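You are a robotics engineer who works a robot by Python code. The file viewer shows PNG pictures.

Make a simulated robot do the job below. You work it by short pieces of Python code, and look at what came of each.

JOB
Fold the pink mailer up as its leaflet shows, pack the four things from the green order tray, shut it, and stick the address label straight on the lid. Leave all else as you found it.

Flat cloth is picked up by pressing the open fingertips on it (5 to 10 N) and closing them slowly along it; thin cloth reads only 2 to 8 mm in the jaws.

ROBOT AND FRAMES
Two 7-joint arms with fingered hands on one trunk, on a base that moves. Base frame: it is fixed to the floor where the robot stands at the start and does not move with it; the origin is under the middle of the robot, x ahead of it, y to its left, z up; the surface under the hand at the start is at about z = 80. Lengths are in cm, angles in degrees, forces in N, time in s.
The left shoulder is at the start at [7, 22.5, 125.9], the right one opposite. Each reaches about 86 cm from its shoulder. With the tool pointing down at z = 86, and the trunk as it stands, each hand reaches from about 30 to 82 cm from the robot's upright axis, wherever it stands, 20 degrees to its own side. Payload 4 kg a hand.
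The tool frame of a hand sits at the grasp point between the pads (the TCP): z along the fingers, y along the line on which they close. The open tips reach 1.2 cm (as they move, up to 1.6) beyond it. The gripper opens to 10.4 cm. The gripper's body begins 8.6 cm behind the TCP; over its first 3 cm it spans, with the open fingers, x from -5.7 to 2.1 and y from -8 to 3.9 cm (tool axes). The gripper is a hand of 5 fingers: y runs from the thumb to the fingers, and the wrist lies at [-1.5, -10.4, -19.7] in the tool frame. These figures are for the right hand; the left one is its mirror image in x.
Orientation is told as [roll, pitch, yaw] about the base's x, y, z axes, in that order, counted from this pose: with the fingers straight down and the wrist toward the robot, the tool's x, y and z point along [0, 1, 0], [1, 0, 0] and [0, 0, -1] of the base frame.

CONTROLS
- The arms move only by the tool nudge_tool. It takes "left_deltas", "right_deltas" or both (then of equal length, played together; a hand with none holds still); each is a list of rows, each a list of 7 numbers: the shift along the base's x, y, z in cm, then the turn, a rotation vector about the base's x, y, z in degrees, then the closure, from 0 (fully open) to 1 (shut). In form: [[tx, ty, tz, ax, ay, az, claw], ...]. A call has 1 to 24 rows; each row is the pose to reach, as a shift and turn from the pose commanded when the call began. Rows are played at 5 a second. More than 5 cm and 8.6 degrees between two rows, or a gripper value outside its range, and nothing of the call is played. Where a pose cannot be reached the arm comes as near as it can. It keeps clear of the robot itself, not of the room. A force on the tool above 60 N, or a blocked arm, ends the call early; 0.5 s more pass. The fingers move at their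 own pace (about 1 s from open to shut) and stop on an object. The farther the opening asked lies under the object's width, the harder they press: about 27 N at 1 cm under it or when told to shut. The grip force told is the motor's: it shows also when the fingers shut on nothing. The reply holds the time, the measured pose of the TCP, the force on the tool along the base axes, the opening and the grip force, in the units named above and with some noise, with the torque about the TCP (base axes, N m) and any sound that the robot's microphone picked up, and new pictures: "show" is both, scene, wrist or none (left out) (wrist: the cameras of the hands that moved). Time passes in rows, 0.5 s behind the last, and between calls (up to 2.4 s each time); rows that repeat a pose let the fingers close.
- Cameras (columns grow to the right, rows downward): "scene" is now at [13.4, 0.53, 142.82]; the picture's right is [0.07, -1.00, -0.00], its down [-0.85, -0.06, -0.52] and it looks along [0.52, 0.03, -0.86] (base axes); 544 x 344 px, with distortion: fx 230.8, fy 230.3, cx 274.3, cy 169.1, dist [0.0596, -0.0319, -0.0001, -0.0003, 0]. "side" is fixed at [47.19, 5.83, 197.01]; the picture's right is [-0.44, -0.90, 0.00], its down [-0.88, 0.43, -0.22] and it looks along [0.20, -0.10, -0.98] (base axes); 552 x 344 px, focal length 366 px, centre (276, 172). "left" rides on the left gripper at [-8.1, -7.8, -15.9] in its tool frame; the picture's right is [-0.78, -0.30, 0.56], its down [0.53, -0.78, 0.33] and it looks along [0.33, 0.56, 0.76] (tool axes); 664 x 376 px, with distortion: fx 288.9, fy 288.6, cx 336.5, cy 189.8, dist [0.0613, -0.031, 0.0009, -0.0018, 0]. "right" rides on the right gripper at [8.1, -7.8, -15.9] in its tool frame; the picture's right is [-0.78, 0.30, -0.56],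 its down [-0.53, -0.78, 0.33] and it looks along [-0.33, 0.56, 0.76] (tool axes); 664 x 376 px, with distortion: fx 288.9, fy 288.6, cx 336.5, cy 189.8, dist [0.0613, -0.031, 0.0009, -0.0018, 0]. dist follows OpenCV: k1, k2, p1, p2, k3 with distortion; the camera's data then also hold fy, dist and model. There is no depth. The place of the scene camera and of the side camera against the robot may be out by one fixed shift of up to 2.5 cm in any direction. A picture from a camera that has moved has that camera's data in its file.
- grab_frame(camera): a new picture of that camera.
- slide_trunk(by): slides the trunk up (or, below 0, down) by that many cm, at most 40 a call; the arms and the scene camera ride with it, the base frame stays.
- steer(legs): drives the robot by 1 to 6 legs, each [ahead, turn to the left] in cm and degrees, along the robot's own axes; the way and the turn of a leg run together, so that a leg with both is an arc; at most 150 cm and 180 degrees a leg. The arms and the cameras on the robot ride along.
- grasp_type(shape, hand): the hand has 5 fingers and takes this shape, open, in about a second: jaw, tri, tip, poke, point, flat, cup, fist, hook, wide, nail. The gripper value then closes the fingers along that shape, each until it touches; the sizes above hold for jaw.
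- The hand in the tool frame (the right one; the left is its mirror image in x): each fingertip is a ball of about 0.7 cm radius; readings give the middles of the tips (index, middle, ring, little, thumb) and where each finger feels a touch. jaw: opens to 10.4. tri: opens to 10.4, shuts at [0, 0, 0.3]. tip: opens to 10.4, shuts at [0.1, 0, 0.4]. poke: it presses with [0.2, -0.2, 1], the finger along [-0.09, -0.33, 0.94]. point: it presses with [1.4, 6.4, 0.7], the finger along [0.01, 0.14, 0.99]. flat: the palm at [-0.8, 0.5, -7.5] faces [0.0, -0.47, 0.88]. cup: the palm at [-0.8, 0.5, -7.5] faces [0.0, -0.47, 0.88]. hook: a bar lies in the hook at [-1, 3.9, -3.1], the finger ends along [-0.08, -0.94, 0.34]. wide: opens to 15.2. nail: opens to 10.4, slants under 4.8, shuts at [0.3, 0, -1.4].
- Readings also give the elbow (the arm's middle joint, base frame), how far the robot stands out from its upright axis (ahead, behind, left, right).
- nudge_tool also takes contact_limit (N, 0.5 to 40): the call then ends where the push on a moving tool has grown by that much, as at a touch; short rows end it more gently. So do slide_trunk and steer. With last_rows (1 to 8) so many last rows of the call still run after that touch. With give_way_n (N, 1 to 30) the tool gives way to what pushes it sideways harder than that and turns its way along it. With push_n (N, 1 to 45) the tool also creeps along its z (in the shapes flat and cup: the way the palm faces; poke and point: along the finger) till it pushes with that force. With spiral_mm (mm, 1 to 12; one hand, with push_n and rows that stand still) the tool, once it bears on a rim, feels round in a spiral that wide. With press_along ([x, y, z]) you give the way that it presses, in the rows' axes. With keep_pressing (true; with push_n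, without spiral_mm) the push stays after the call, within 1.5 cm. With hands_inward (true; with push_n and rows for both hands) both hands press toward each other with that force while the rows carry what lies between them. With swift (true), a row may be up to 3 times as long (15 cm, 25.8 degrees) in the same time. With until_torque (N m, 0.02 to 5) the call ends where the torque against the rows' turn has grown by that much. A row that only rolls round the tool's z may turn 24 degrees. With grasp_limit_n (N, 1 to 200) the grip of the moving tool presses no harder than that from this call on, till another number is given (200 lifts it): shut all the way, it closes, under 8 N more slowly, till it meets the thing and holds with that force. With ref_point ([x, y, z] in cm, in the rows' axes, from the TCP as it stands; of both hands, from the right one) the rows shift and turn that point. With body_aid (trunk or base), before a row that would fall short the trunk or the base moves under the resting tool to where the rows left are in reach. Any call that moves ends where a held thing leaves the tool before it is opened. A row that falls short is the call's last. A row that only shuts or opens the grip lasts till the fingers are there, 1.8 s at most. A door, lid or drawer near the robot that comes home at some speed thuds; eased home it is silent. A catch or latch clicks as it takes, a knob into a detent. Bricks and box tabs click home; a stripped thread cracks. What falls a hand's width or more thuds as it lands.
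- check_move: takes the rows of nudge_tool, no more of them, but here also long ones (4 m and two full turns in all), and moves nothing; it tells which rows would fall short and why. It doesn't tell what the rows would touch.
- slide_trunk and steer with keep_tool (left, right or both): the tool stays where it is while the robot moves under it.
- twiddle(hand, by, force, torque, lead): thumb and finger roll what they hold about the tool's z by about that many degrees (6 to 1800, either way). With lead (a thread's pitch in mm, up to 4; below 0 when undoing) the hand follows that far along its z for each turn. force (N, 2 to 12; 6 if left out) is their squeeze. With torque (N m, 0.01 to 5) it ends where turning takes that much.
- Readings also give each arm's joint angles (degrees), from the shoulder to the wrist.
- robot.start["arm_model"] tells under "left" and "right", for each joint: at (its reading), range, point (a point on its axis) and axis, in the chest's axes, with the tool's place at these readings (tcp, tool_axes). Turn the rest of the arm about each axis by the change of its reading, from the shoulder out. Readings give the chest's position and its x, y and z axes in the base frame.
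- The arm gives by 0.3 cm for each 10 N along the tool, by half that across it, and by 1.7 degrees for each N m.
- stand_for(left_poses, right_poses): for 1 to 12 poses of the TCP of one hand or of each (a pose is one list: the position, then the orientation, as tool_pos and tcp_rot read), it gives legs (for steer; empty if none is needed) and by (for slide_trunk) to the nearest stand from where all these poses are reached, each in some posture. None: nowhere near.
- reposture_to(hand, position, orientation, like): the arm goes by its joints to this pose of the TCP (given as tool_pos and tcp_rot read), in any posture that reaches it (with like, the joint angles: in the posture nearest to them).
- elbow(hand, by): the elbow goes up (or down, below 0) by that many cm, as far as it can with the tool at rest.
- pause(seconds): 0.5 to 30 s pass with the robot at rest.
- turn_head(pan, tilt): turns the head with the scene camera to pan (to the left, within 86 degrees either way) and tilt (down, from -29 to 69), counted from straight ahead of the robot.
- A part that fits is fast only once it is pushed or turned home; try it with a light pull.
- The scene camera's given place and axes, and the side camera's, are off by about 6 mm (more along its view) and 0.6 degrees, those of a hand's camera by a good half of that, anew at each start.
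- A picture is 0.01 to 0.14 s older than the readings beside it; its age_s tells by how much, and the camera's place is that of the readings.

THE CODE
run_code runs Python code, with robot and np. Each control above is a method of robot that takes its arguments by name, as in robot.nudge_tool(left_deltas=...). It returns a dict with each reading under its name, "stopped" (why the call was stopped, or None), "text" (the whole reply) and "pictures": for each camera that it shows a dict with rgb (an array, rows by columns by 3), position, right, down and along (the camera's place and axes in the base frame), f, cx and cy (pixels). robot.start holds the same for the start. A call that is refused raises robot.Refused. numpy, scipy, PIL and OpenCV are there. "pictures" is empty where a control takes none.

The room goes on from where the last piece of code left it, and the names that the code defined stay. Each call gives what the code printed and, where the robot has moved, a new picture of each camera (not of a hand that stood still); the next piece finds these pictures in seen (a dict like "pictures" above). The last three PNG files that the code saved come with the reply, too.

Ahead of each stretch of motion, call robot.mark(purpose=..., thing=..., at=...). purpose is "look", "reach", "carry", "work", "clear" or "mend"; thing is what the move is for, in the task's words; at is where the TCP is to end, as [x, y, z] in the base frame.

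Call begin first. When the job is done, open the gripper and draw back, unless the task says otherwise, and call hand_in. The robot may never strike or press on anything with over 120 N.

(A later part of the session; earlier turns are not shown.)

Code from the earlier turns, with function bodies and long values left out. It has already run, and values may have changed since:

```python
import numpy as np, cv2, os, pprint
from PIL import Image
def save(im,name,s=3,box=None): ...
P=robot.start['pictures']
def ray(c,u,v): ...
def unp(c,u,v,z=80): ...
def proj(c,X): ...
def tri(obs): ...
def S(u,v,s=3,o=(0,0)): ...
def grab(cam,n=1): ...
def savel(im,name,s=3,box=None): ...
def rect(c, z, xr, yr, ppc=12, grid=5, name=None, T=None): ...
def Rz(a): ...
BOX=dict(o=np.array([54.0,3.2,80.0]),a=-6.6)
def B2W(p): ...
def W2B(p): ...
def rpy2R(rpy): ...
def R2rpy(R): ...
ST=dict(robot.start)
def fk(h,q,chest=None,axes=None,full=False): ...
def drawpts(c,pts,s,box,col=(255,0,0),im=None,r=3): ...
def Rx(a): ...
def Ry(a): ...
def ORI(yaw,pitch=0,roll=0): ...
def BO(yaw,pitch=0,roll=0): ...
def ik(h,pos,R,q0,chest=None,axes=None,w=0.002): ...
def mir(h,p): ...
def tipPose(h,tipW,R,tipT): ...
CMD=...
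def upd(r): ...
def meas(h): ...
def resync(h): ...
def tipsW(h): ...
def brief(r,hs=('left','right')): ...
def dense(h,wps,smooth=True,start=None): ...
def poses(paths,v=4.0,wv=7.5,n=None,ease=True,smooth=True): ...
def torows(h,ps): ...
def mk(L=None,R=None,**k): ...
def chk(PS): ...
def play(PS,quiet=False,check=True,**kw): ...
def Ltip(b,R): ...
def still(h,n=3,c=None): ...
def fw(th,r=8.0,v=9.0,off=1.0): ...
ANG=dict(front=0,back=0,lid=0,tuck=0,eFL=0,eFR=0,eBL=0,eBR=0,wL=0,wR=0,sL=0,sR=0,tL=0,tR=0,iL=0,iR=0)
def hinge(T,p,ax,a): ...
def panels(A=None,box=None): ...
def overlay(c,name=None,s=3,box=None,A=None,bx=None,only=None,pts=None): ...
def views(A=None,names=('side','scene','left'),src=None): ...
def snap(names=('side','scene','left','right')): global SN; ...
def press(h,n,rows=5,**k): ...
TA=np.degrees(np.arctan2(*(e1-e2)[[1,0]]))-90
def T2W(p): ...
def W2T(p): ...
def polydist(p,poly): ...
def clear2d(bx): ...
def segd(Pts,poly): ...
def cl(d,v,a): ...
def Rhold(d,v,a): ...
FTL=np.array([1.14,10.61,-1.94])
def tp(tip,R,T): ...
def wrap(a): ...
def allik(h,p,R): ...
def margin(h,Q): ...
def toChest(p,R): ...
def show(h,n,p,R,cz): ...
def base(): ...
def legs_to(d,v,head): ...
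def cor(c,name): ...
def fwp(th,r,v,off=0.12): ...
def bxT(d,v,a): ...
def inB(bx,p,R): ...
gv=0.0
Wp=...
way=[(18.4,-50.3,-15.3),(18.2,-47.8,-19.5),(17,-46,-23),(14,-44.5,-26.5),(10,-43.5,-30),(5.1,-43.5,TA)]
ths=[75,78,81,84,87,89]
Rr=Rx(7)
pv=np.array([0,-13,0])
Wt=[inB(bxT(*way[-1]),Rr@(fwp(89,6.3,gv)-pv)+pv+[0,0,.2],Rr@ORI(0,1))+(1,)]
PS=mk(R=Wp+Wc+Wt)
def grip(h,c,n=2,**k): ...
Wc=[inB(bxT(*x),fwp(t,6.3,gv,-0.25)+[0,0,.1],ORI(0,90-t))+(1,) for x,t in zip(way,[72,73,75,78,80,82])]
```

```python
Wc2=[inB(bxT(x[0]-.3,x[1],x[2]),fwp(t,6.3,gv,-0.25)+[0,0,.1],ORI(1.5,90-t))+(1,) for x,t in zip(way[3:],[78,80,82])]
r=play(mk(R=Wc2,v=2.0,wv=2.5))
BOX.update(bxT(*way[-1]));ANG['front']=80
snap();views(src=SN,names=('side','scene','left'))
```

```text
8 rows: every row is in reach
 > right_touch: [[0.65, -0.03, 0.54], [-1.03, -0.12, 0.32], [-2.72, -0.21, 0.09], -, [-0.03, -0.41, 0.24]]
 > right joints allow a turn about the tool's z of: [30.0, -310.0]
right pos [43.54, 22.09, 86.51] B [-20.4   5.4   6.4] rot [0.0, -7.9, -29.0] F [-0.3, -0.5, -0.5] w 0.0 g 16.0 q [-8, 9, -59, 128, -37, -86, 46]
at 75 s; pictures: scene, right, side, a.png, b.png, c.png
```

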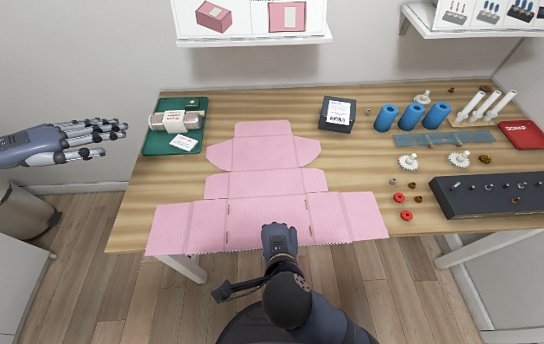

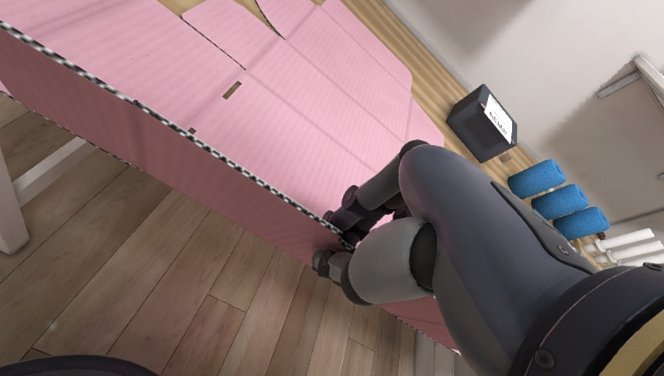

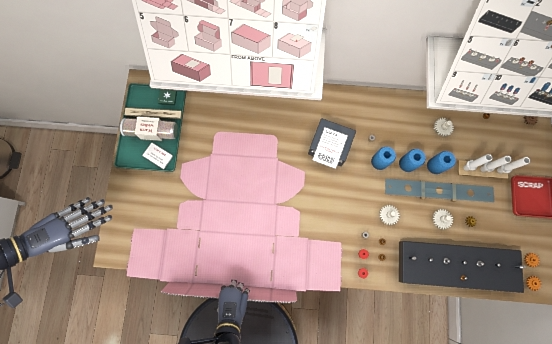

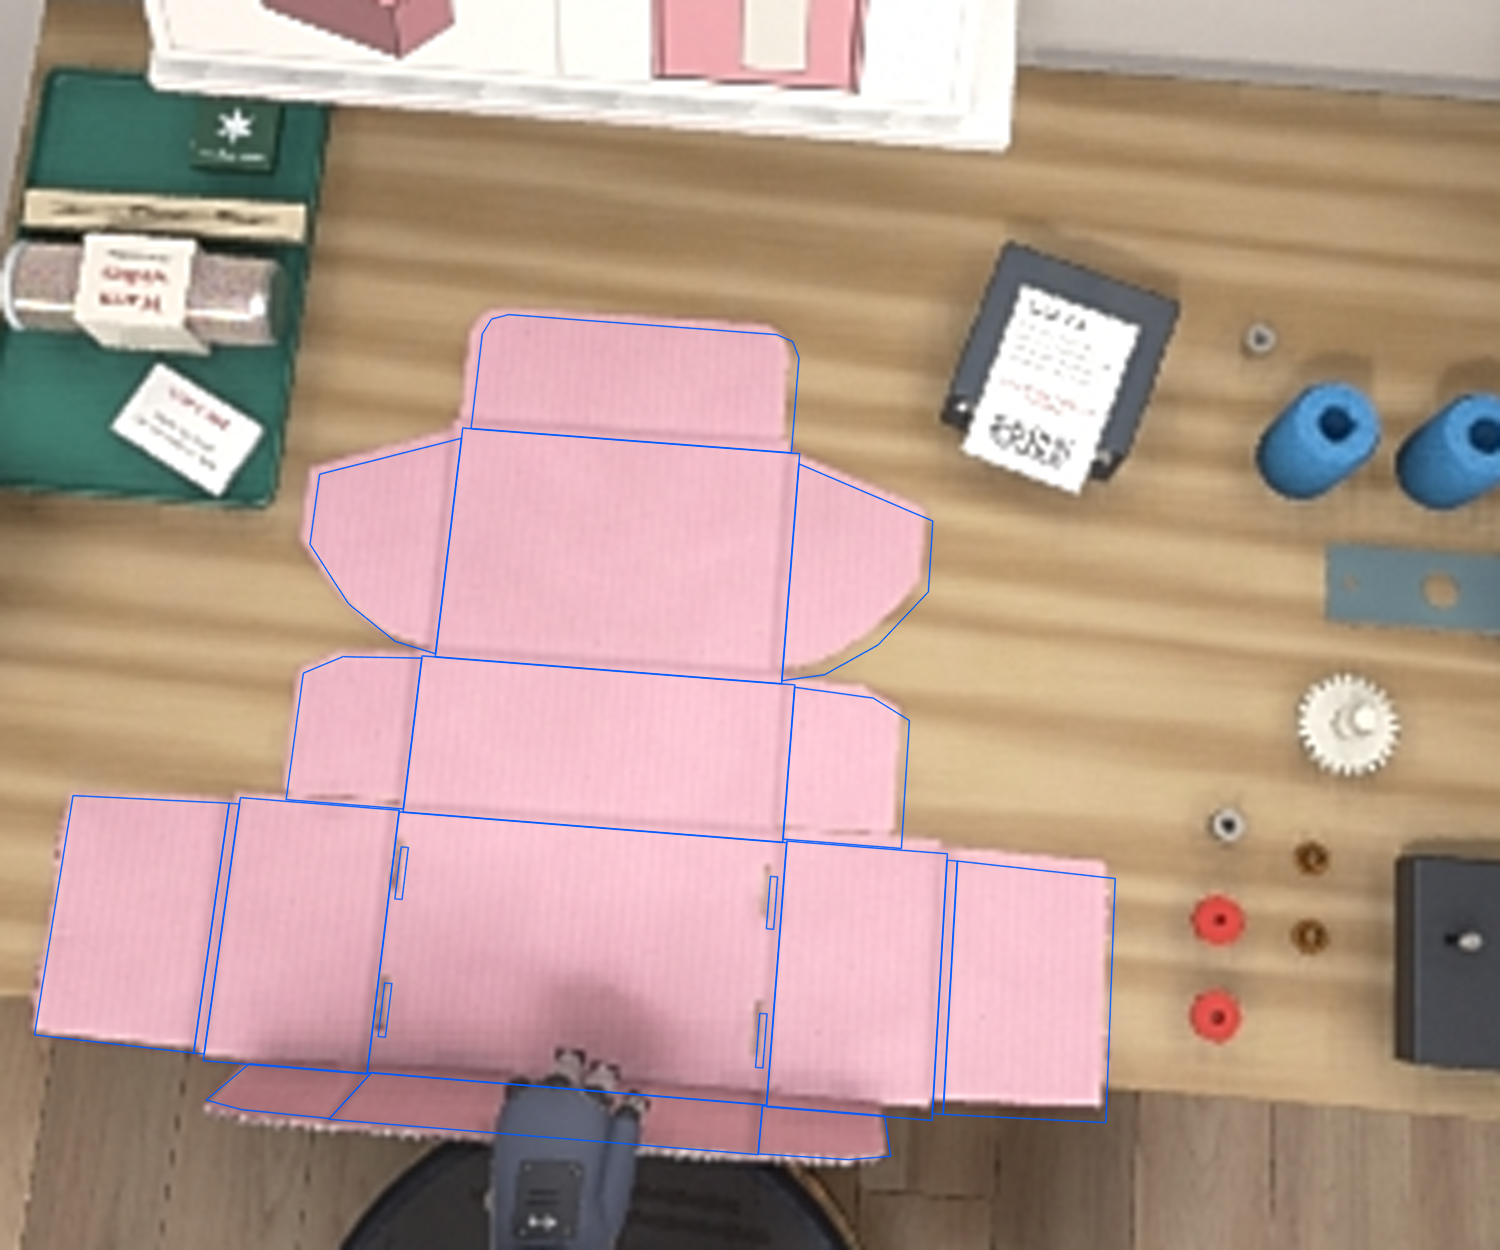

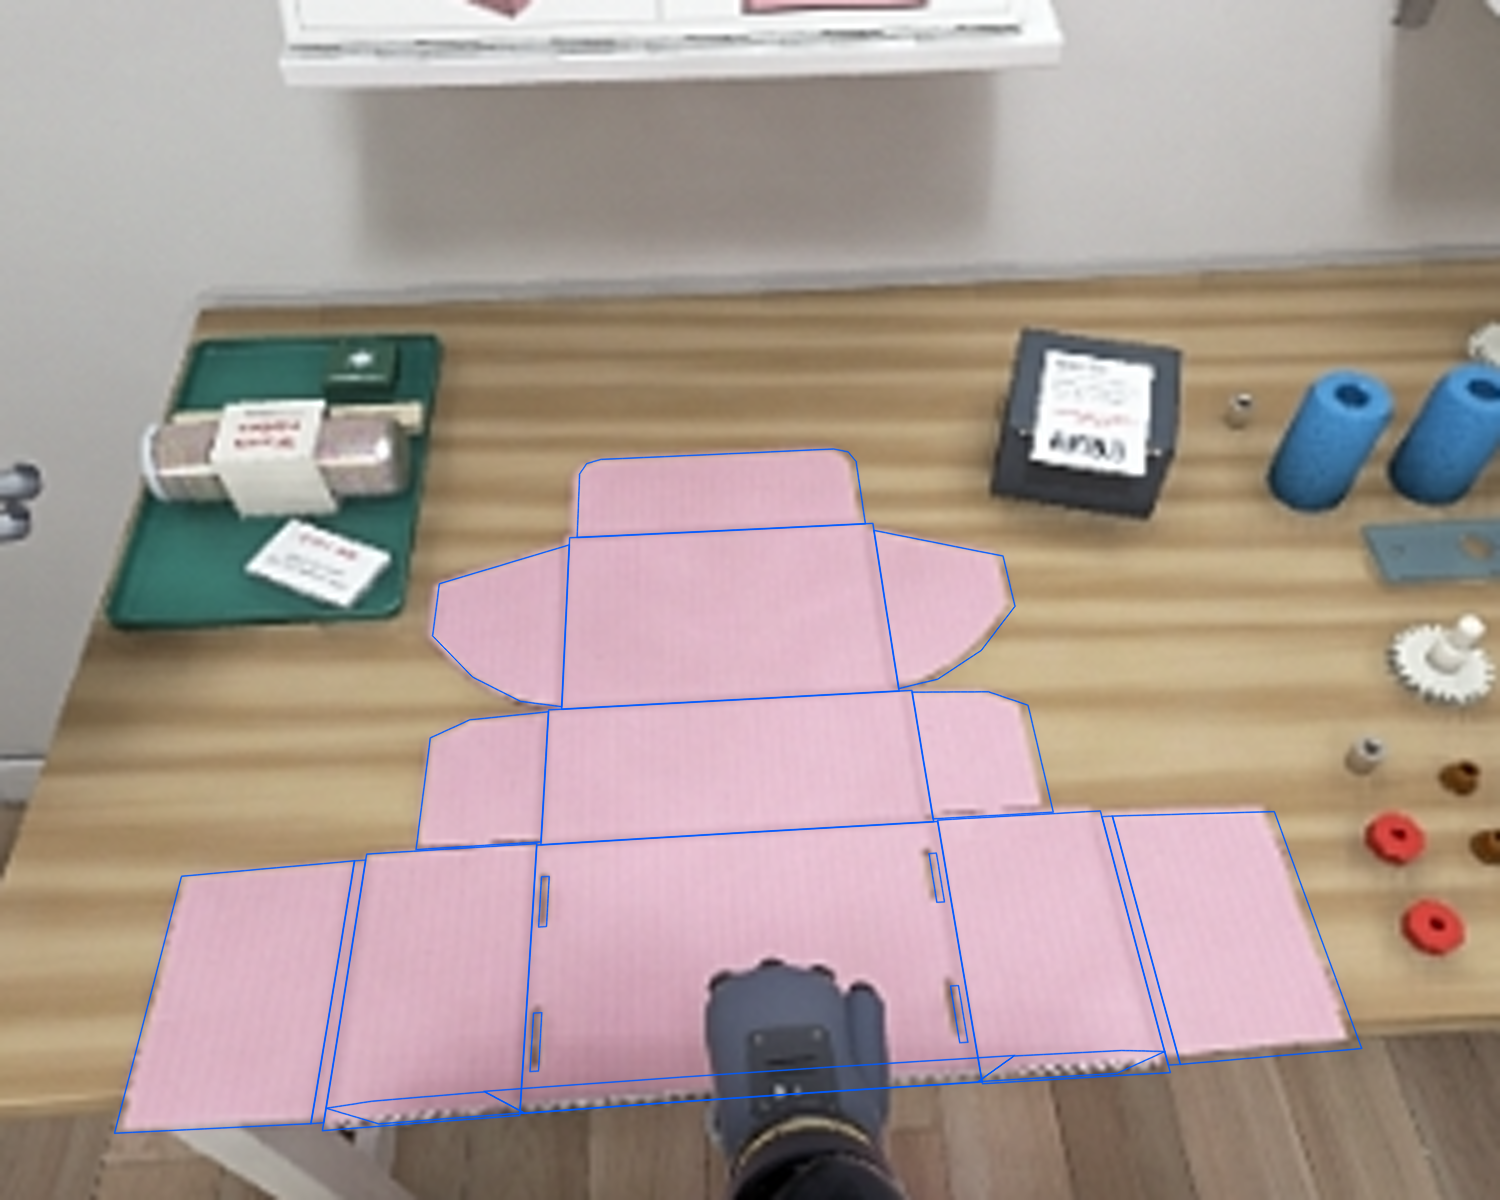

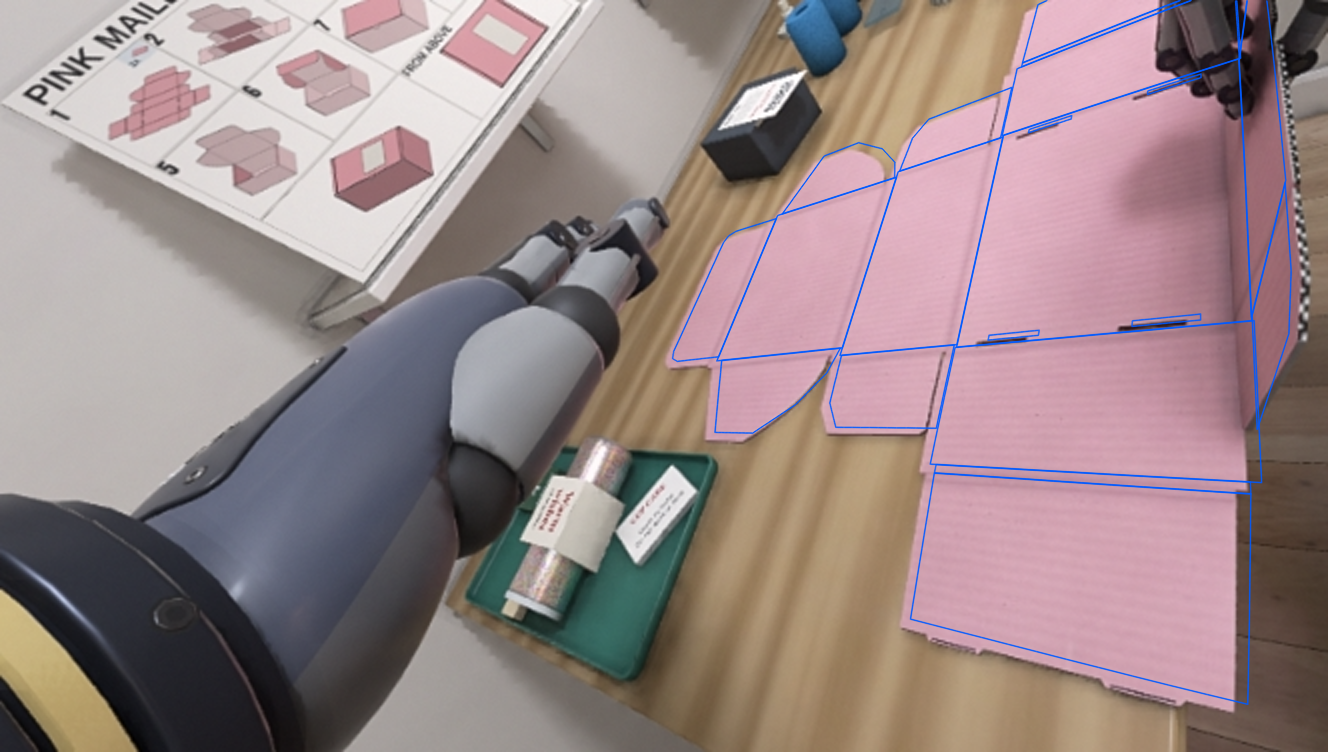

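```python
BOX.update(bxT(5.55,-43.25,TA+.5));ANG['front']=73
def chain(pts,rs,n=4):
    o=[]
    for (a,ra),(b,rb) in zip(zip(pts,rs),zip(pts[1:],rs[1:])):
        for t in np.linspace(0,1,n,endpoint=False): o.append([*(np.array(a)*(1-t)+np.array(b)*t),ra*(1-t)+rb*t])
    o.append([*pts[-1],rs[-1]]);return o
MCP=np.array([[0.9,2.7,-7.0],[-1.0,3.0,-6.9],[-2.85,2.7,-7.1],[-4.5,2.1,-7.5]])
FLEN=[8.5,9.1,8.6,7.2]
def handmodel(h,tips):
    "tips in that hand's tool frame; returns spheres (x,y,z,r), labels"
    tips=np.array([mir(h,t) for t in tips]);S_=[];Lb=[]
    def add(n,l): S_.extend(l);Lb.extend([n]*len(l))
    for i,n in enumerate(('index','middle','ring','little')):
        a=MCP[i];b=tips[i];D=np.linalg.norm(b-a);d=(b-a)/D;out=np.array([0,d[2],-d[1]]);out/=np.linalg.norm(out)
        bul=np.sqrt(max(FLEN[i]**2-D**2,0))/2*.85
        p1=a+d*D*.48+out*bul;p2=a+d*D*.8+out*bul*.6;e=b+(b-p2)/np.linalg.norm(b-p2)*.25
        add(n,chain([a,p1,p2,e],[1.15,.9,.8,.7],3))
    a=np.array([0.5,-2.2,-8.0]);b=tips[4];d=b-a
    add('thumb',chain([a,a+d*.3+[.2,-.5,0],a+d*.55+[.1,-.5,0],a+d*.82+[0,-.25,0],b+d/np.linalg.norm(d)*.2],[1.5,1.65,1.05,.9,.72],3))
    for x in(0.6,-1.6,-3.9):
        add('palm',chain([[x,1.7,-7.8],[x,-.6,-9.1],[-1.5+(x+1.6)*.7,-2.9,-10.4]],[1.7,1.85,2.1],2))
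    add('wrist',chain([[-1.5,-5.3,-12.9],[-1.5,-7.4,-15.7],[-1.5,-10.44,-19.73]],[3.5,4.1,4.8],2))
    add('cam',chain([[2.5,-7.3,-15.6],[6.5,-8.2,-16.5]],[.9,.9],3)+[[8.5,-8.5,-16.8,2.2]])
    S_=np.array(S_)
    if h=='left': S_[:,0]*=-1
    return S_,np.array(Lb)
def drawhand(c,h,im,s,box,pose=None,tips=None):
    M,Lb=handmodel(h,tips if tips is not None else ST[h+'_fingertips']);p,R=pose or meas(h);W=M[:,:3]@R.T+p
    for X,r_ in zip(W,M[:,3]):
        dz=(X-c['position'])@c['along']
        if dz<3: continue
        u,v=proj(c,X)[0];cv2.circle(im,(int((u-box[0]+.5)*s),int((v-box[1]+.5)*s)),int(r_/dz*c['f']*s),(255,255,0),1,cv2.LINE_AA)
    return im
def crop(c,box,s): return cv2.resize(c['rgb'][box[1]:box[3],box[0]:box[2]],None,fx=s,fy=s,interpolation=cv2.INTER_CUBIC)
b=(0,185,125,315);c=cor(SN['side'],'side');i1=drawhand(c,'left',crop(c,b,7),7,b)
b=(0,100,135,230);c=cor(SN['scene'],'scene');i2=drawhand(c,'left',crop(c,b,7),7,b)
Image.fromarray(np.hstack([i1,i2])).save('a.png')
b=(410,60,544,175);c=cor(P['scene'],'side');c['position']=P['scene']['position']+[.4,-.2,0];s0=robot.start
Image.fromarray(drawhand(c,'right',crop(c,b,9),9,b,(np.array(s0['right_tool_pos']),rpy2R(s0['right_tcp_rot'])),s0['right_fingertips'])).save('b.png')
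```

```text
at 75 s; pictures: a.png, b.png
```

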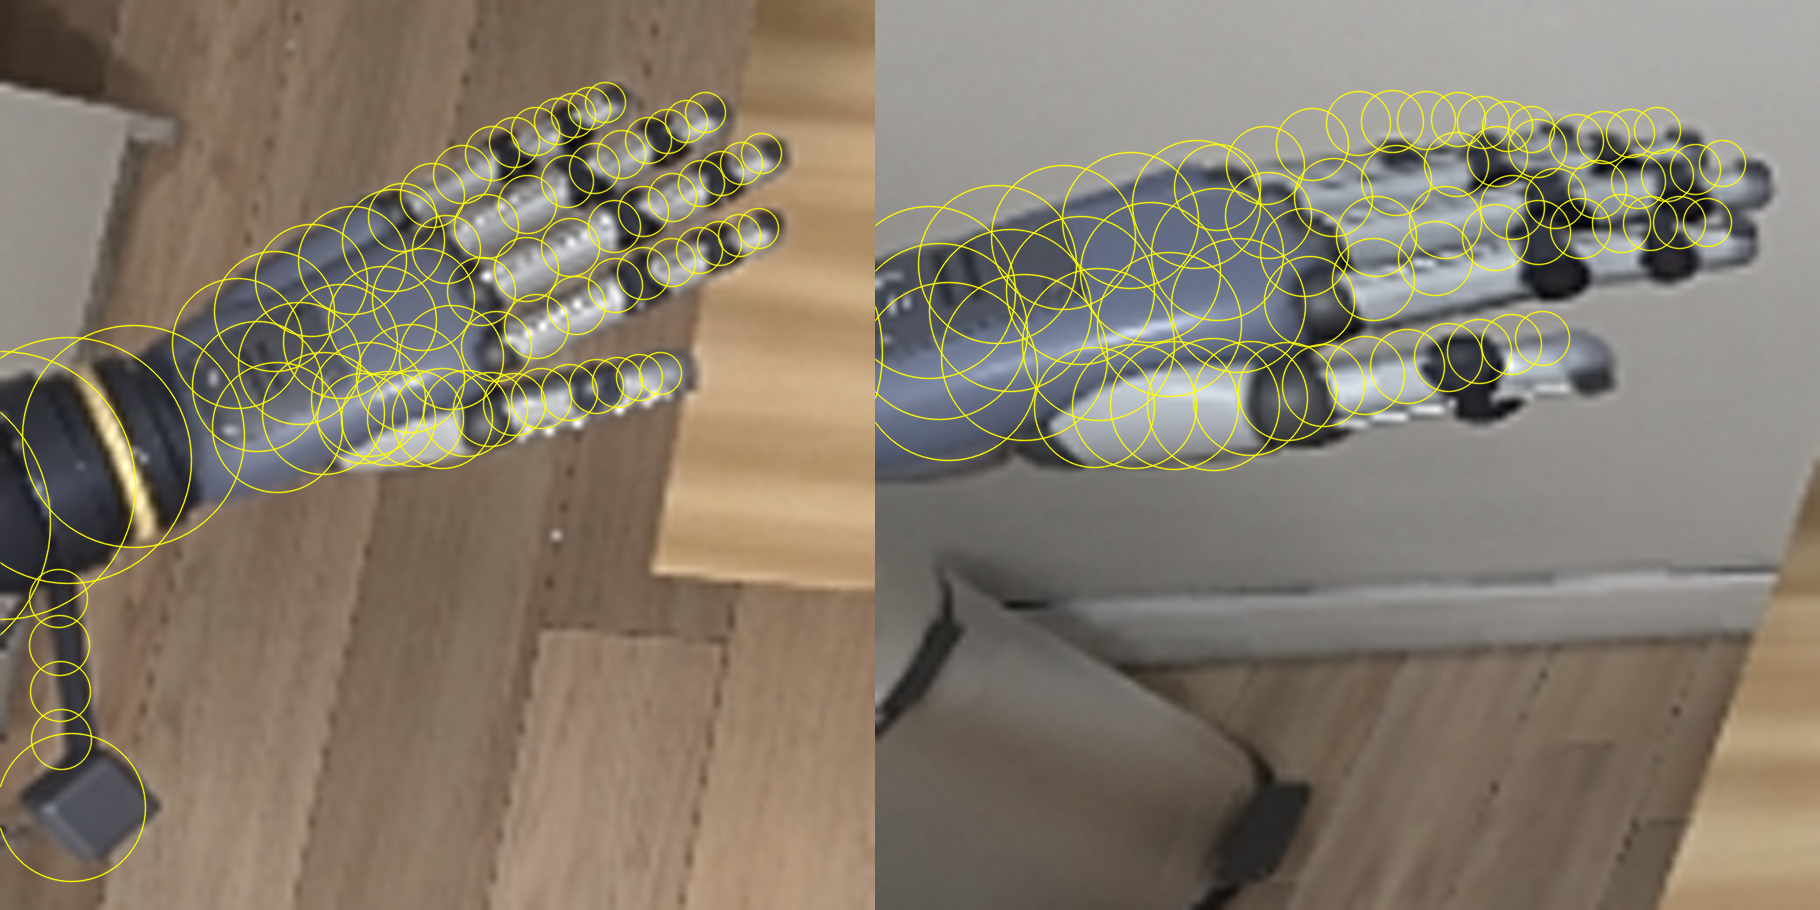

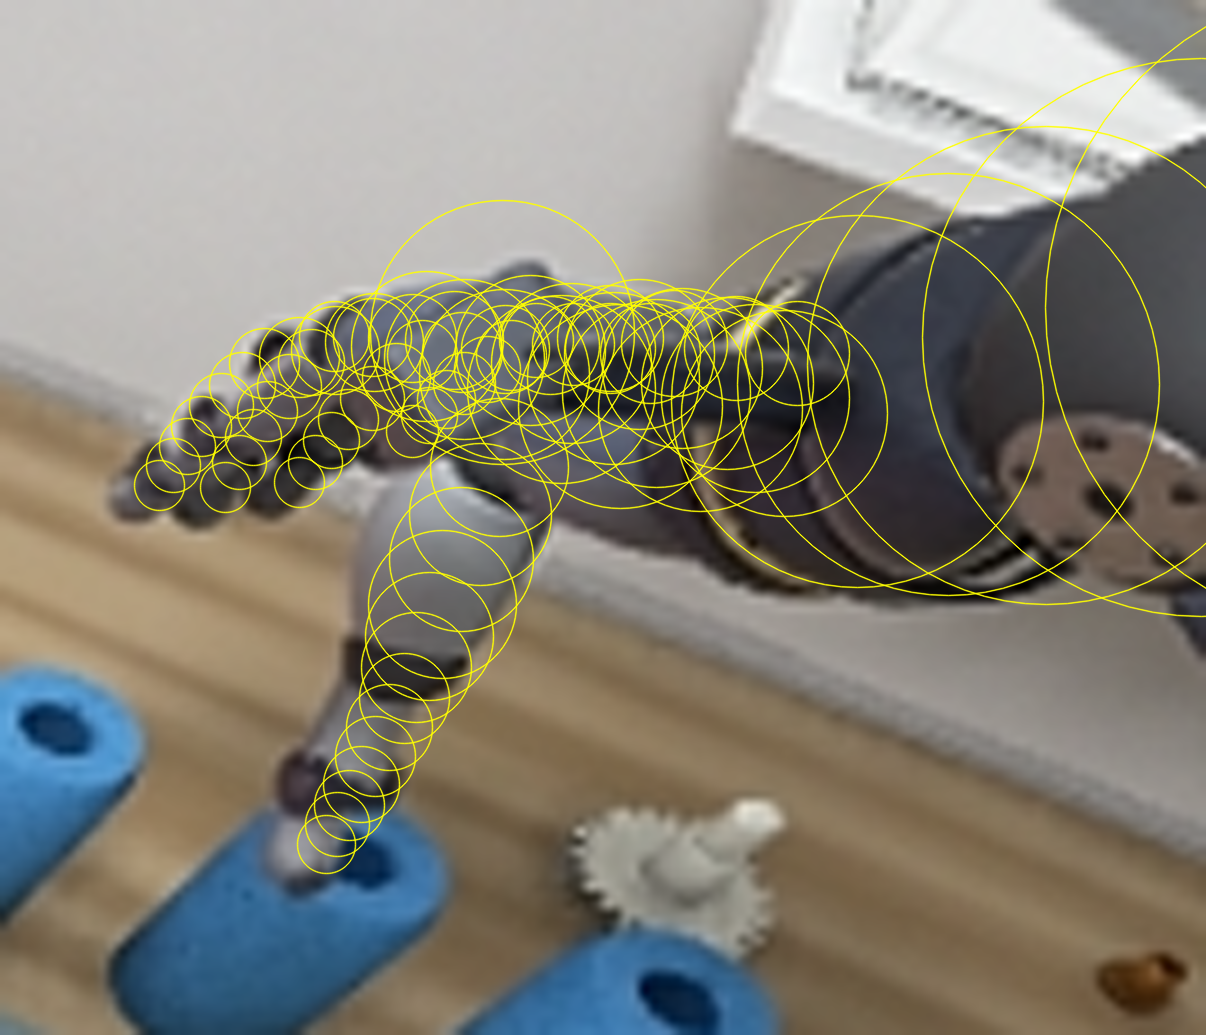

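```python
def pdist(Pts,poly):
    a=poly[0];n=np.cross(poly[1]-a,poly[2]-a);n/=np.linalg.norm(n);e1=(poly[1]-a)/np.linalg.norm(poly[1]-a);e2=np.cross(n,e1)
    q=np.stack([(Pts-a)@e1,(Pts-a)@e2],1);hgt=(Pts-a)@n;pl=np.stack([(poly-a)@e1,(poly-a)@e2],1)
    d=np.full(len(Pts),1e9);cr=[]
    for x,y in zip(pl,np.roll(pl,-1,0)):
        t=np.clip((q-x)@(y-x)/((y-x)@(y-x)),0,1);d=np.minimum(d,np.linalg.norm(q-x-t[:,None]*(y-x),axis=1))
        cr.append((y-x)[0]*(q-x)[:,1]-(y-x)[1]*(q-x)[:,0])
    cr=np.array(cr);ins=(cr>=0).all(0)|(cr<=0).all(0)
    return np.sqrt(np.where(ins,0,d)**2+hgt**2)
B0=dict(o=np.array([0,0,0.15]),a=0)
def clr(h,p,R,tips,A,bx=B0,lim=1.0,skip=('slot',)):
    M,Lb=handmodel(h,tips);W=M[:,:3]@R.T+p;o={}
    for n,Pn in panels(A,bx).items():
        if n.startswith(skip): continue
        d=pdist(W,Pn)-M[:,3]-.14;i=d.argmin()
        if d[i]<lim: o[n]=(round(float(d[i]),1),str(Lb[i]))
    z=W[:,2]-M[:,3]-(bx['o'][2]-.15);i=z.argmin()
    if z[i]<lim: o['table']=(round(float(z[i]),1),str(Lb[i]))
    return o
FLAT=np.array([[-1.1,9.5,-2.3],[1.13,10.62,-1.9],[3.35,9.85,-2.42],[5.37,7.36,-3.38],[-4.08,5.66,-4.77]])
def behind(th,ref,rad,vmid,R,tips=FLAT,h='left'):
    "hand pose whose leading sphere (over the wall's width) just touches the back wall's outer face"
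    t=np.radians(th);d=np.array([np.cos(t),0,np.sin(t)]);n=np.array([np.sin(t),0,-np.cos(t)]);c=np.array([7.9,0,.25])
    M,Lb=handmodel(h,tips);X=M[:,:3]@R.T
    p=c+d*(rad-(R@tips[ref])@d)+np.array([0,vmid-(R@tips[1])[1],0])
    W=X+p;m=np.abs(W[:,1])<12.2
    g=((W-c)@n-M[:,3]-.25)[m];return p-n*g.min(),Lb[m][g.argmin()]
plan=[(12,0,10.5,9,16,0),(20,0,11,8,22,0),(30,4,8.3,6,28,0),(45,4,8.3,4,28,0),(60,4,8.3,3.5,26,0),(80,4,8.3,3.5,22,0),(100,4,8.3,3.5,15,0),(120,4,8.3,3.5,8,0),(141,4,8.3,3.5,2,0)]
for th,ref,rad,vm,pit,rl in plan:
    R=ORI(-92,pit,rl);p,l=behind(th,ref,rad,vm,R)
    print(th,l,(p+R@FLAT[4]).round(1),clr('left',p,R,FLAT,dict(back=th),lim=.6))
BEAK=np.array([[0.53,0.48,0.42],[-1.08,0.53,0.37],[-2.66,0.36,0.03],[-4.3,0.59,-1.2],[0.05,-1.26,0.34]])
for th in(100,120,130,135,141):
  for f,pt in((95,5),(72,18),(65,25)):
    print(th,f,clr('right',fwp(f,6.3,0,-.25)+[0,0,.15],ORI(0,pt),BEAK,dict(back=th,front=f),lim=1.5,skip=('slot','front')))
```

```text
12 index [15.8 14.7  1.8] {'back': (0.3, 'index'), 'lid': (0.2, 'index'), 'eBL': (-0.9, 'thumb'), 'wL': (-1.8, 'palm'), 'table': (-0.4, 'middle')}
20 index [16.1 13.9  2.9] {'lid': (0.2, 'index'), 'eBL': (-0.5, 'thumb'), 'wL': (-0.7, 'palm')}
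30 thumb [15.6 11.9  3.5] {'back': (0.1, 'thumb'), 'eBL': (0.1, 'thumb'), 'wL': (0.4, 'palm')}
45 thumb [14.5  9.9  5.4] {'back': (0.1, 'thumb')}
60 thumb [13.   9.4  6.9] {'back': (0.1, 'thumb')}
80 thumb [10.4  9.4  8.2] {'back': (0.1, 'thumb')}
100 thumb [7.5 9.2 8.6] {'back': (0.1, 'thumb')}
120 thumb [4.7 9.  8. ] {'back': (0.1, 'thumb')}
141 index [2.2 8.7 6.4] {'back': (0.1, 'index')}
100 95 {}
100 72 {}
100 65 {}
120 95 {}
120 72 {}
120 65 {}
130 95 {'lid': (-0.2, 'palm'), 'tuck': (0.1, 'wrist')}
130 72 {}
130 65 {}
135 95 {'lid': (-1.7, 'palm'), 'tuck': (-2.6, 'wrist')}
135 72 {'lid': (1.0, 'middle')}
135 65 {}
141 95 {'lid': (-1.4, 'palm'), 'tuck': (-2.7, 'wrist')}
141 72 {'lid': (-1.3, 'middle'), 'tuck': (-0.3, 'palm')}
141 65 {'lid': (-0.1, 'middle'), 'tuck': (0.5, 'palm')}
at 75 s; pictures: none, as the robot has not moved
```

```python
BT=bxT(9.0,-43.25,TA)
def Wof(bx,p,R): return inB(bx,p,R)
pre=[tp([13,27,8],ORI(-85,16),FTL),tp([15.5,23,2.6],ORI(-90,17),FTL),tp([18.5,15,2.2],ORI(-90,18),FTL)]
R=ORI(-92,19);ins=(behind(16,0,10.5,8.5,R)[0],R)
sw=[(behind(th,ref,rad,vm,ORI(-92,pit))[0],ORI(-92,pit)) for th,ref,rad,vm,pit,rl in plan[1:]]
print((ins[0]+ins[1]@FLAT.T[:,1]).round(1))
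ch0=np.array(ST['chest position']);A_=np.array(ST['chest axes']).T
for dz in(-6,-10,-13):
    print(dz)
    for p,R in pre+[ins]+sw[::2]:
        pw,Rw=inB(BT,p,R);show('left','',A_.T@(pw-ch0-[0,0,dz]),A_.T@Rw,ch0[2]+dz)
    for f,rl in((80,10),(95,0),(68,0)):
        pw,Rw=inB(BT,fwp(f,6.3,0),Rx(rl)@ORI(0,90-f));show('right','',A_.T@(pw-ch0-[0,0,dz]),A_.T@Rw,ch0[2]+dz)
```

```text
[20.8  8.5  0.9]
-6
l         [38, 50, -29, 55, 109, -88, -95] m26 ez103 | [38, 50, -29, 55, -71, 88, 85] m26 ez103 |
l         [50, 38, -42, 30, 109, -90, -110] m25 ez103 | [50, 38, -42, 30, -71, 90, 70] m25 ez103 |
l         [50, 26, -24, 28, 90, -89, -106] m25 ez101 | [50, 26, -24, 28, -90, 89, 74] m25 ez101 |
l         - | - |
l         - | - |
l         [52, 9, 9, 23, 62, -93, -108] m20 ez100 | [52, 9, 9, 23, -118, 93, 72] m20 ez100 |
l         [38, 20, -16, 60, 84, -88, -84] m26 ez95 | [38, 20, -16, 60, -96, 88, 96] m26 ez95 |
l         [29, 25, -18, 84, 75, -90, -68] m25 ez94 | [29, 25, -18, 84, -105, 90, 112] m25 ez94 |
r         [33, 23, -82, 135, -10, -101, 83] m9 ez93 | [95, 2, -132, 135, -155, 91, -29] m8 ez120 |
r         [73, 17, -101, 126, 37, -97, 106] m18 ez109 | [73, 17, -101, 126, -143, 97, -74] m18 ez109 |
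r         [-38, -15, -43, 132, -54, -49, 20] m8 ez93 | [-38, -15, -43, 132, 126, 49, -160] m8 ez93 |
-10
l         [40, 54, -31, 61, 113, -88, -90] m26 ez101 | [40, 54, -31, 61, -67, 88, 90] m26 ez101 |
l         [50, 43, -42, 41, 112, -89, -102] m25 ez100 | [50, 43, -42, 41, -68, 89, 78] m25 ez100 |
l         [49, 31, -29, 40, 97, -89, -97] m26 ez97 | [49, 31, -29, 40, -83, 89, 83] m26 ez97 |
l         [56, 13, 3, 23, 59, -94, -106] m20 ez98 | [56, 13, 3, 23, -121, 94, 74] m20 ez98 |
l         [59, 13, 6, 16, 58, -93, -109] m13 ez100 | [59, 13, 6, 16, -122, 93, 71] m13 ez100 |
l         [49, 17, -17, 38, 88, -89, -95] m25 ez95 | [49, 17, -17, 38, -92, 89, 85] m25 ez95 |
l         [40, 25, -22, 65, 91, -86, -78] m29 ez93 | [40, 25, -22, 65, -89, 86, 102] m29 ez93 |
l         [36, 34, -28, 88, 84, -85, -61] m30 ez93 | [36, 34, -28, 88, -96, 85, 119] m30 ez93 |
r         [47, 21, -87, 139, 2, -108, 93] m5 ez93 | [81, 15, -113, 139, -159, 101, -53] m5 ez109 |
r         [79, 16, -98, 129, 44, -99, 108] m15 ez108 | [79, 16, -98, 129, -136, 99, -72] m15 ez108 |
r         [97, -11, -130, 136, 35, -110, 153] m4 ez117 | [97, -11, -130, 136, -145, 110, -27] m4 ez117 |
-13
l         [42, 56, -30, 64, 114, -90, -87] m25 ez99 | [42, 56, -30, 64, -66, 90, 93] m25 ez99 |
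l         [51, 46, -45, 47, 115, -89, -98] m26 ez98 | [51, 46, -45, 47, -65, 89, 82] m26 ez98 |
l         [50, 34, -32, 46, 100, -89, -92] m26 ez95 | [50, 34, -32, 46, -80, 89, 88] m26 ez95 |
l         [55, 22, -26, 33, 90, -89, -96] m25 ez95 | [55, 22, -26, 33, -90, 89, 84] m25 ez95 |
l         [56, 21, -27, 30, 93, -89, -98] m25 ez96 | [56, 21, -27, 30, -87, 89, 82] m25 ez96 |
l         [49, 21, -23, 44, 96, -88, -90] m27 ez93 | [49, 21, -23, 44, -84, 88, 90] m27 ez93 |
l         [45, 32, -33, 69, 102, -81, -75] m34 ez93 | [45, 32, -33, 69, -78, 81, 105] m34 ez93 |
l         [42, 39, -36, 90, 91, -81, -58] m33 ez93 | [42, 39, -36, 90, -89, 81, 122] m33 ez93 |
r         [56, 19, -88, 141, 11, -112, 99] m2 ez94 | [72, 18, -99, 141, -159, 108, -65] m2 ez101 |
r         [83, 16, -96, 130, 50, -99, 108] m14 ez108 | [83, 16, -96, 130, -130, 99, -72] m14 ez108 |
r         - | - |
at 75 s; pictures: none, as the robot has not moved
```

```python
BT=bxT(8.6,-43.25,TA)
plan=[(17,0,10.2,8.5,19,-76),(23,0,10.2,7.5,24,-77),(32,4,8.5,5.5,27,-80),(45,4,8.3,4,27,-85),(60,4,8.3,3.5,25,-90),(80,4,8.3,3.5,21,-92),(100,4,8.3,3.5,15,-92),(120,4,8.3,3.5,8,-92),(141,4,8.3,3.5,4,-92)]
sw=[]
for th,ref,rad,vm,pit,yw in plan:
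    R=ORI(yw,pit);p,l=behind(th,ref,rad,vm,R);sw.append((p,R))
    print(th,l,(p+R@FLAT[1]).round(1),(p+R@FLAT[4]).round(1),clr('left',p,R,FLAT,dict(back=th),lim=.6))
    pw,Rw=inB(BT,p,R);show('left','',A_.T@(pw-ch0-[0,0,-6]),A_.T@Rw,ch0[2]-6)
# the tilted blank
Rr=Rx(10);pv=np.array([0,-13,0.15]);Btilt=dict(o=Rr@(np.array([0,0,.15])-pv)+pv,a=0,roll=10)
pre=[tp([15,28,9],ORI(-72,16),FTL),tp([18,23,2.8],ORI(-75,17),FTL),tp([19.5,15,2.0],ORI(-76,18),FTL),tp([20.3,9,1.6],ORI(-76,19),FTL)]
for p,R in pre: print(clr('left',p,R,FLAT,dict(sL=-6,sR=10,eBR=10,wR=10),Btilt,lim=2,skip=('slot',)))
```

```text
17 index [20.9  8.5  0.5] [14.5 12.7  1.6] {'back': (-0.0, 'thumb'), 'lid': (0.5, 'index'), 'eBL': (-1.5, 'palm'), 'wL': (-0.2, 'palm'), 'table': (-0.3, 'index')}
l         [34, 9, 13, 54, 56, -88, -90] m27 ez93 | [34, 9, 13, 54, -124, 88, 90] m27 ez93 |
23 thumb [21.   7.5  1.4] [14.6 11.9  2. ] {'back': (0.1, 'thumb'), 'eBL': (-1.1, 'palm'), 'wL': (0.3, 'index'), 'table': (-0.0, 'thumb')}
l         [35, 9, 13, 50, 61, -87, -93] m28 ez93 | [35, 9, 13, 50, -119, 87, 87] m28 ez93 |
32 thumb [21.8  5.5  3.6] [15.6 10.2  3.9] {'back': (0.1, 'thumb'), 'eBL': (0.2, 'palm'), 'wL': (-0.1, 'palm')}
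l         [39, 8, 11, 44, 63, -87, -96] m27 ez95 | [39, 8, 11, 44, -117, 87, 84] m27 ez95 |
45 thumb [20.2  4.   5.1] [14.5  9.2  5.4] {'back': (0.1, 'thumb')}
l         [40, 10, 4, 45, 69, -89, -94] m25 ez95 | [40, 10, 4, 45, -111, 89, 86] m25 ez95 |
60 thumb [18.2  3.5  6.4] [13.   9.2  6.9] {'back': (0.1, 'thumb')}
l         [40, 14, -7, 49, 77, -90, -91] m24 ez96 | [40, 14, -7, 49, -103, 90, 89] m24 ez96 |
80 thumb [15.4  3.5  7.3] [10.4  9.3  8.2] {'back': (0.1, 'thumb')}
l         [37, 20, -15, 62, 83, -88, -83] m26 ez95 | [37, 20, -15, 62, -97, 88, 97] m26 ez95 |
100 thumb [12.5  3.5  7.1] [7.5 9.2 8.6] {'back': (0.1, 'thumb')}
l         [32, 23, -16, 75, 79, -89, -74] m26 ez94 | [32, 23, -16, 75, -101, 89, 106] m26 ez94 |
120 thumb [9.7 3.5 5.8] [4.7 9.  8. ] {'back': (0.1, 'thumb')}
l         [29, 25, -18, 85, 74, -90, -67] m25 ez93 | [29, 25, -18, 85, -106, 90, 113] m25 ez93 |
141 thumb [7.1 3.5 3.8] [2.1 8.8 6.3] {'back': (0.1, 'thumb')}
l         [25, 28, -20, 91, 72, -89, -64] m26 ez93 | [25, 28, -20, 91, -108, 89, 116] m26 ez93 |
{}
{'table': (-0.3, 'index')}
{'eBL': (0.9, 'index'), 'wL': (1.9, 'ring'), 'table': (-1.1, 'index')}
{'back': (0.7, 'index'), 'lid': (1.0, 'index'), 'eBL': (-0.3, 'palm'), 'wL': (0.3, 'little'), 'iL': (1.3, 'cam'), 'table': (-1.5, 'index')}
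at 75 s; pictures: none, as the robot has not moved
```

```python
robot.mark(purpose="reach",thing="back wall of the pink mailer",at=list(inB(BT,*pre[1])[0].round(1)))
r=upd(robot.slide_trunk(by=-6,keep_tool='right'));brief(r);resync('left');resync('right')
gl=W2B(meas('right')[0]);print(gl)
def Rpinch(bx,f,pit,roll=0,up=0.0):
    p=fwp(f,6.3,gl[1],-.25)+[0,0,up];Rr=Rx(roll);pv=np.array([0,-13,0.]);
    return inB(bx,Rr@(p-pv)+pv,Rr@ORI(1,pit))+(1,)
PS=mk(L=[inB(BT,*tp([13,33,13],ORI(-66,16),FTL)),inB(BT,*pre[0]),inB(BT,*tp([18.3,23.5,3.2],ORI(-75,20),FTL))],
      R=[Rpinch(BT,76,8,2,.15),Rpinch(BT,76,8,10,.3)],v=3.2)
chk(PS)
```

```text
> right_touch: [[0.78, -0.06, 0.49], [-0.96, -0.05, 0.36], [-2.69, -0.17, 0.11], -, [0.08, -0.42, 0.27]]
 > right hand out of reach, approached as far as the arm can: row 1
left pos [73.26, 46.07, 103.14] B [ 4.4 35.6 23. ] rot [0.0, -17.6, -84.0] F [-0.6, 0.1, -0.6] w 9.6 g 0.0 q [-41, 72, 42, 113, 117, -55, -51]
right pos [43.61, 21.87, 86.61] B [-9.3 -0.1  6.5] rot [0.0, -7.9, -29.0] F [0.9, 0.8, -0.4] w 0.0 g 16.3 q [-7, 8, -59, 130, -37, -88, 45]
[-9.26 -0.13  6.46]
12 rows: every row is in reach
at 76 s; pictures: scene, left, side
```

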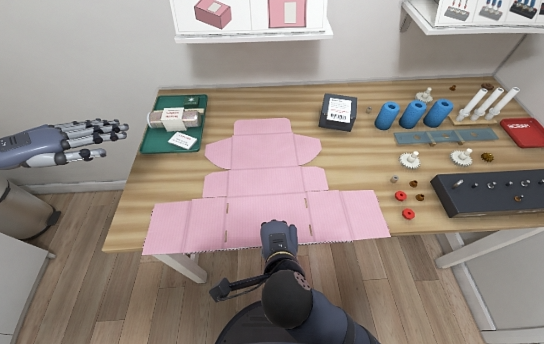

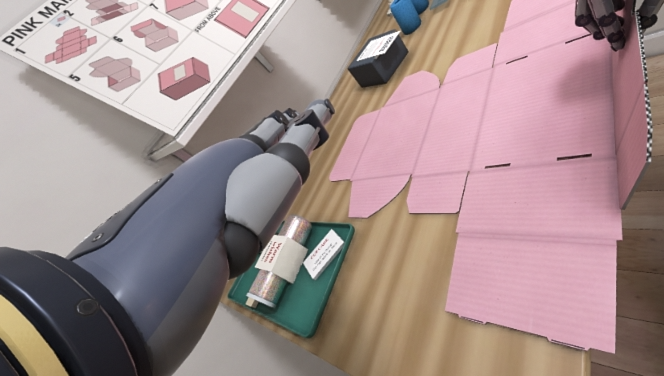

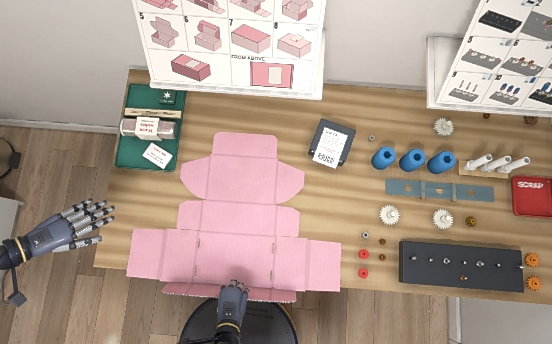

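```python
print(ST['chest position'],ST['right_elbow'])
plan=[(27,0,10.2,7.0,24,-76),(35,4,8.5,5.2,27,-79),(46,4,8.3,4,27,-84),(60,4,8.3,3.5,25,-89),(80,4,8.3,3.5,21,-92),(100,4,8.3,3.5,15,-92),(120,4,8.3,3.5,8,-92),(141,4,8.3,3.5,4,-92)]
sw=[(behind(th,ref,rad,vm,ORI(yw,pit))[0],ORI(yw,pit)) for th,ref,rad,vm,pit,yw in plan]
Lw=[inB(BT,*tp([13,33,13],ORI(-66,16),FTL)),inB(BT,*pre[0]),inB(BT,*tp([18.3,23.5,3.2],ORI(-75,20),FTL))]
chk(mk(L=Lw+[inB(BT,*x) for x in sw],v=3.2))
for p,R in sw:
    pw,Rw=inB(BT,p,R);print((p+R@FLAT[1]).round(1),end=' ');show('left','',*toChest(pw,Rw),ST['chest position'][2])
for f,pt,rl in((76,8,0),(95,3,0),(70,12,0),(66,20,0)):
    print(f,end=' ');chk(mk(R=[Rpinch(BT,76,8,0),Rpinch(BT,f,pt,rl)]))
```

```text
[17.19, 38.89, 124.19] [5.88, 15.45, 91.57]
24 rows: every row is in reach
[21.   7.   1.9] l         [36, 9, 12, 39, 63, -81, -100] m31 ez99 | [36, 9, 12, 39, -117, 81, 80] m31 ez99 |
[21.6  5.2  4. ] l         [41, 9, 10, 32, 65, -82, -104] m29 ez101 | [41, 9, 10, 32, -115, 82, 76] m29 ez101 |
[20.2  4.   5.2] l         [43, 8, 10, 32, 63, -86, -104] m29 ez101 | [43, 8, 10, 32, -117, 86, 76] m29 ez101 |
[18.3  3.5  6.4] l         [41, 9, 3, 38, 66, -89, -101] m25 ez101 | [41, 9, 3, 38, -114, 89, 79] m25 ez101 |
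[15.4  3.5  7.3] l         [36, 15, -10, 53, 76, -89, -92] m26 ez99 | [36, 15, -10, 53, -104, 89, 88] m26 ez99 |
[12.5  3.5  7.1] l         [30, 17, -11, 68, 72, -90, -83] m25 ez97 | [30, 17, -11, 68, -108, 90, 97] m25 ez97 |
[9.7 3.5 5.8] l         [26, 22, -16, 79, 70, -88, -74] m26 ez97 | [26, 22, -16, 79, -110, 88, 106] m26 ez97 |
[7.1 3.5 3.8] l         [21, 21, -15, 85, 65, -89, -72] m25 ez96 | [21, 21, -15, 85, -115, 89, 108] m25 ez96 |
76 3 rows: every row is in reach
95 3 rows: every row is in reach
70 3 rows: every row is in reach
66 4 rows: every row is in reach
at 76 s; pictures: scene, side
```

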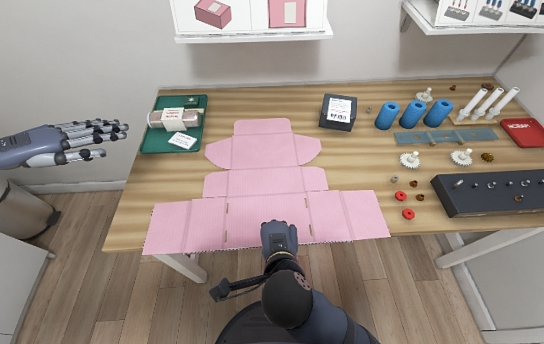

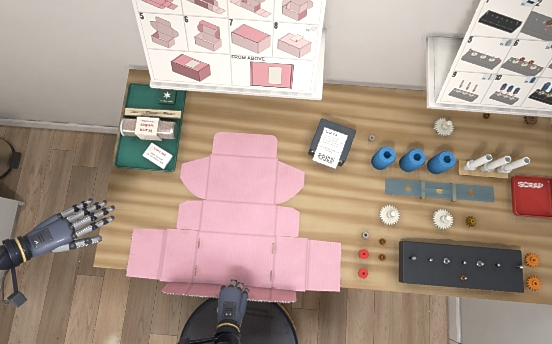

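```python
PS=mk(L=Lw,R=[Rpinch(BT,76,8,2,.15),Rpinch(BT,76,8,10,.3)],v=3.2)
r=play(PS)
BOX.update(BT)
Bt=dict(o=inB(BT,Btilt['o']-[0,0,.15],np.eye(3))[0],a=BT['a'],roll=10)
snap()
def views(A=None,names=('side','scene','left'),src=None,bx=None):
    src=src or SN
    for n,f in zip(names,'abc'):
        overlay(cor(src[n],n),f+'.png',s={'side':5,'scene':5}.get(n,2),box={'side':(90,110,380,340),'scene':(120,70,420,310)}.get(n),A=A,bx=bx)
views(dict(sL=-6,sR=10,eBR=10,wR=10),bx=Bt,names=('scene','left'))
```

```text
12 rows: every row is in reach
 > right_touch: [[0.69, -0.15, 0.52], [-0.97, -0.08, 0.41], [-2.62, -0.15, 0.09], [-4.13, -0.21, -1.19], [0.1, -0.37, 0.28]]
 > left joints allow a turn about the tool's z of: [10.0, -240.0]
 > right joints allow a turn about the tool's z of: [40.0, -330.0]
left pos [83.11, 36.22, 78.01] B [17.8 32.  -2.1] rot [0.0, -20.0, -105.4] F [0.1, 0.5, 1.3] w 9.6 g 0.0 q [35, 35, -17, 39, 98, -81, -102]
right pos [45.72, 19.29, 88.66] B [-6.1 -1.3  8.5] rot [9.8, -8.2, -30.6] F [-0.2, 0.2, -0.2] w 0.0 g 15.6 q [-3, 13, -52, 134, -22, -85, 48]
at 80 s; pictures: scene, right, left, side, a.png, b.png
```

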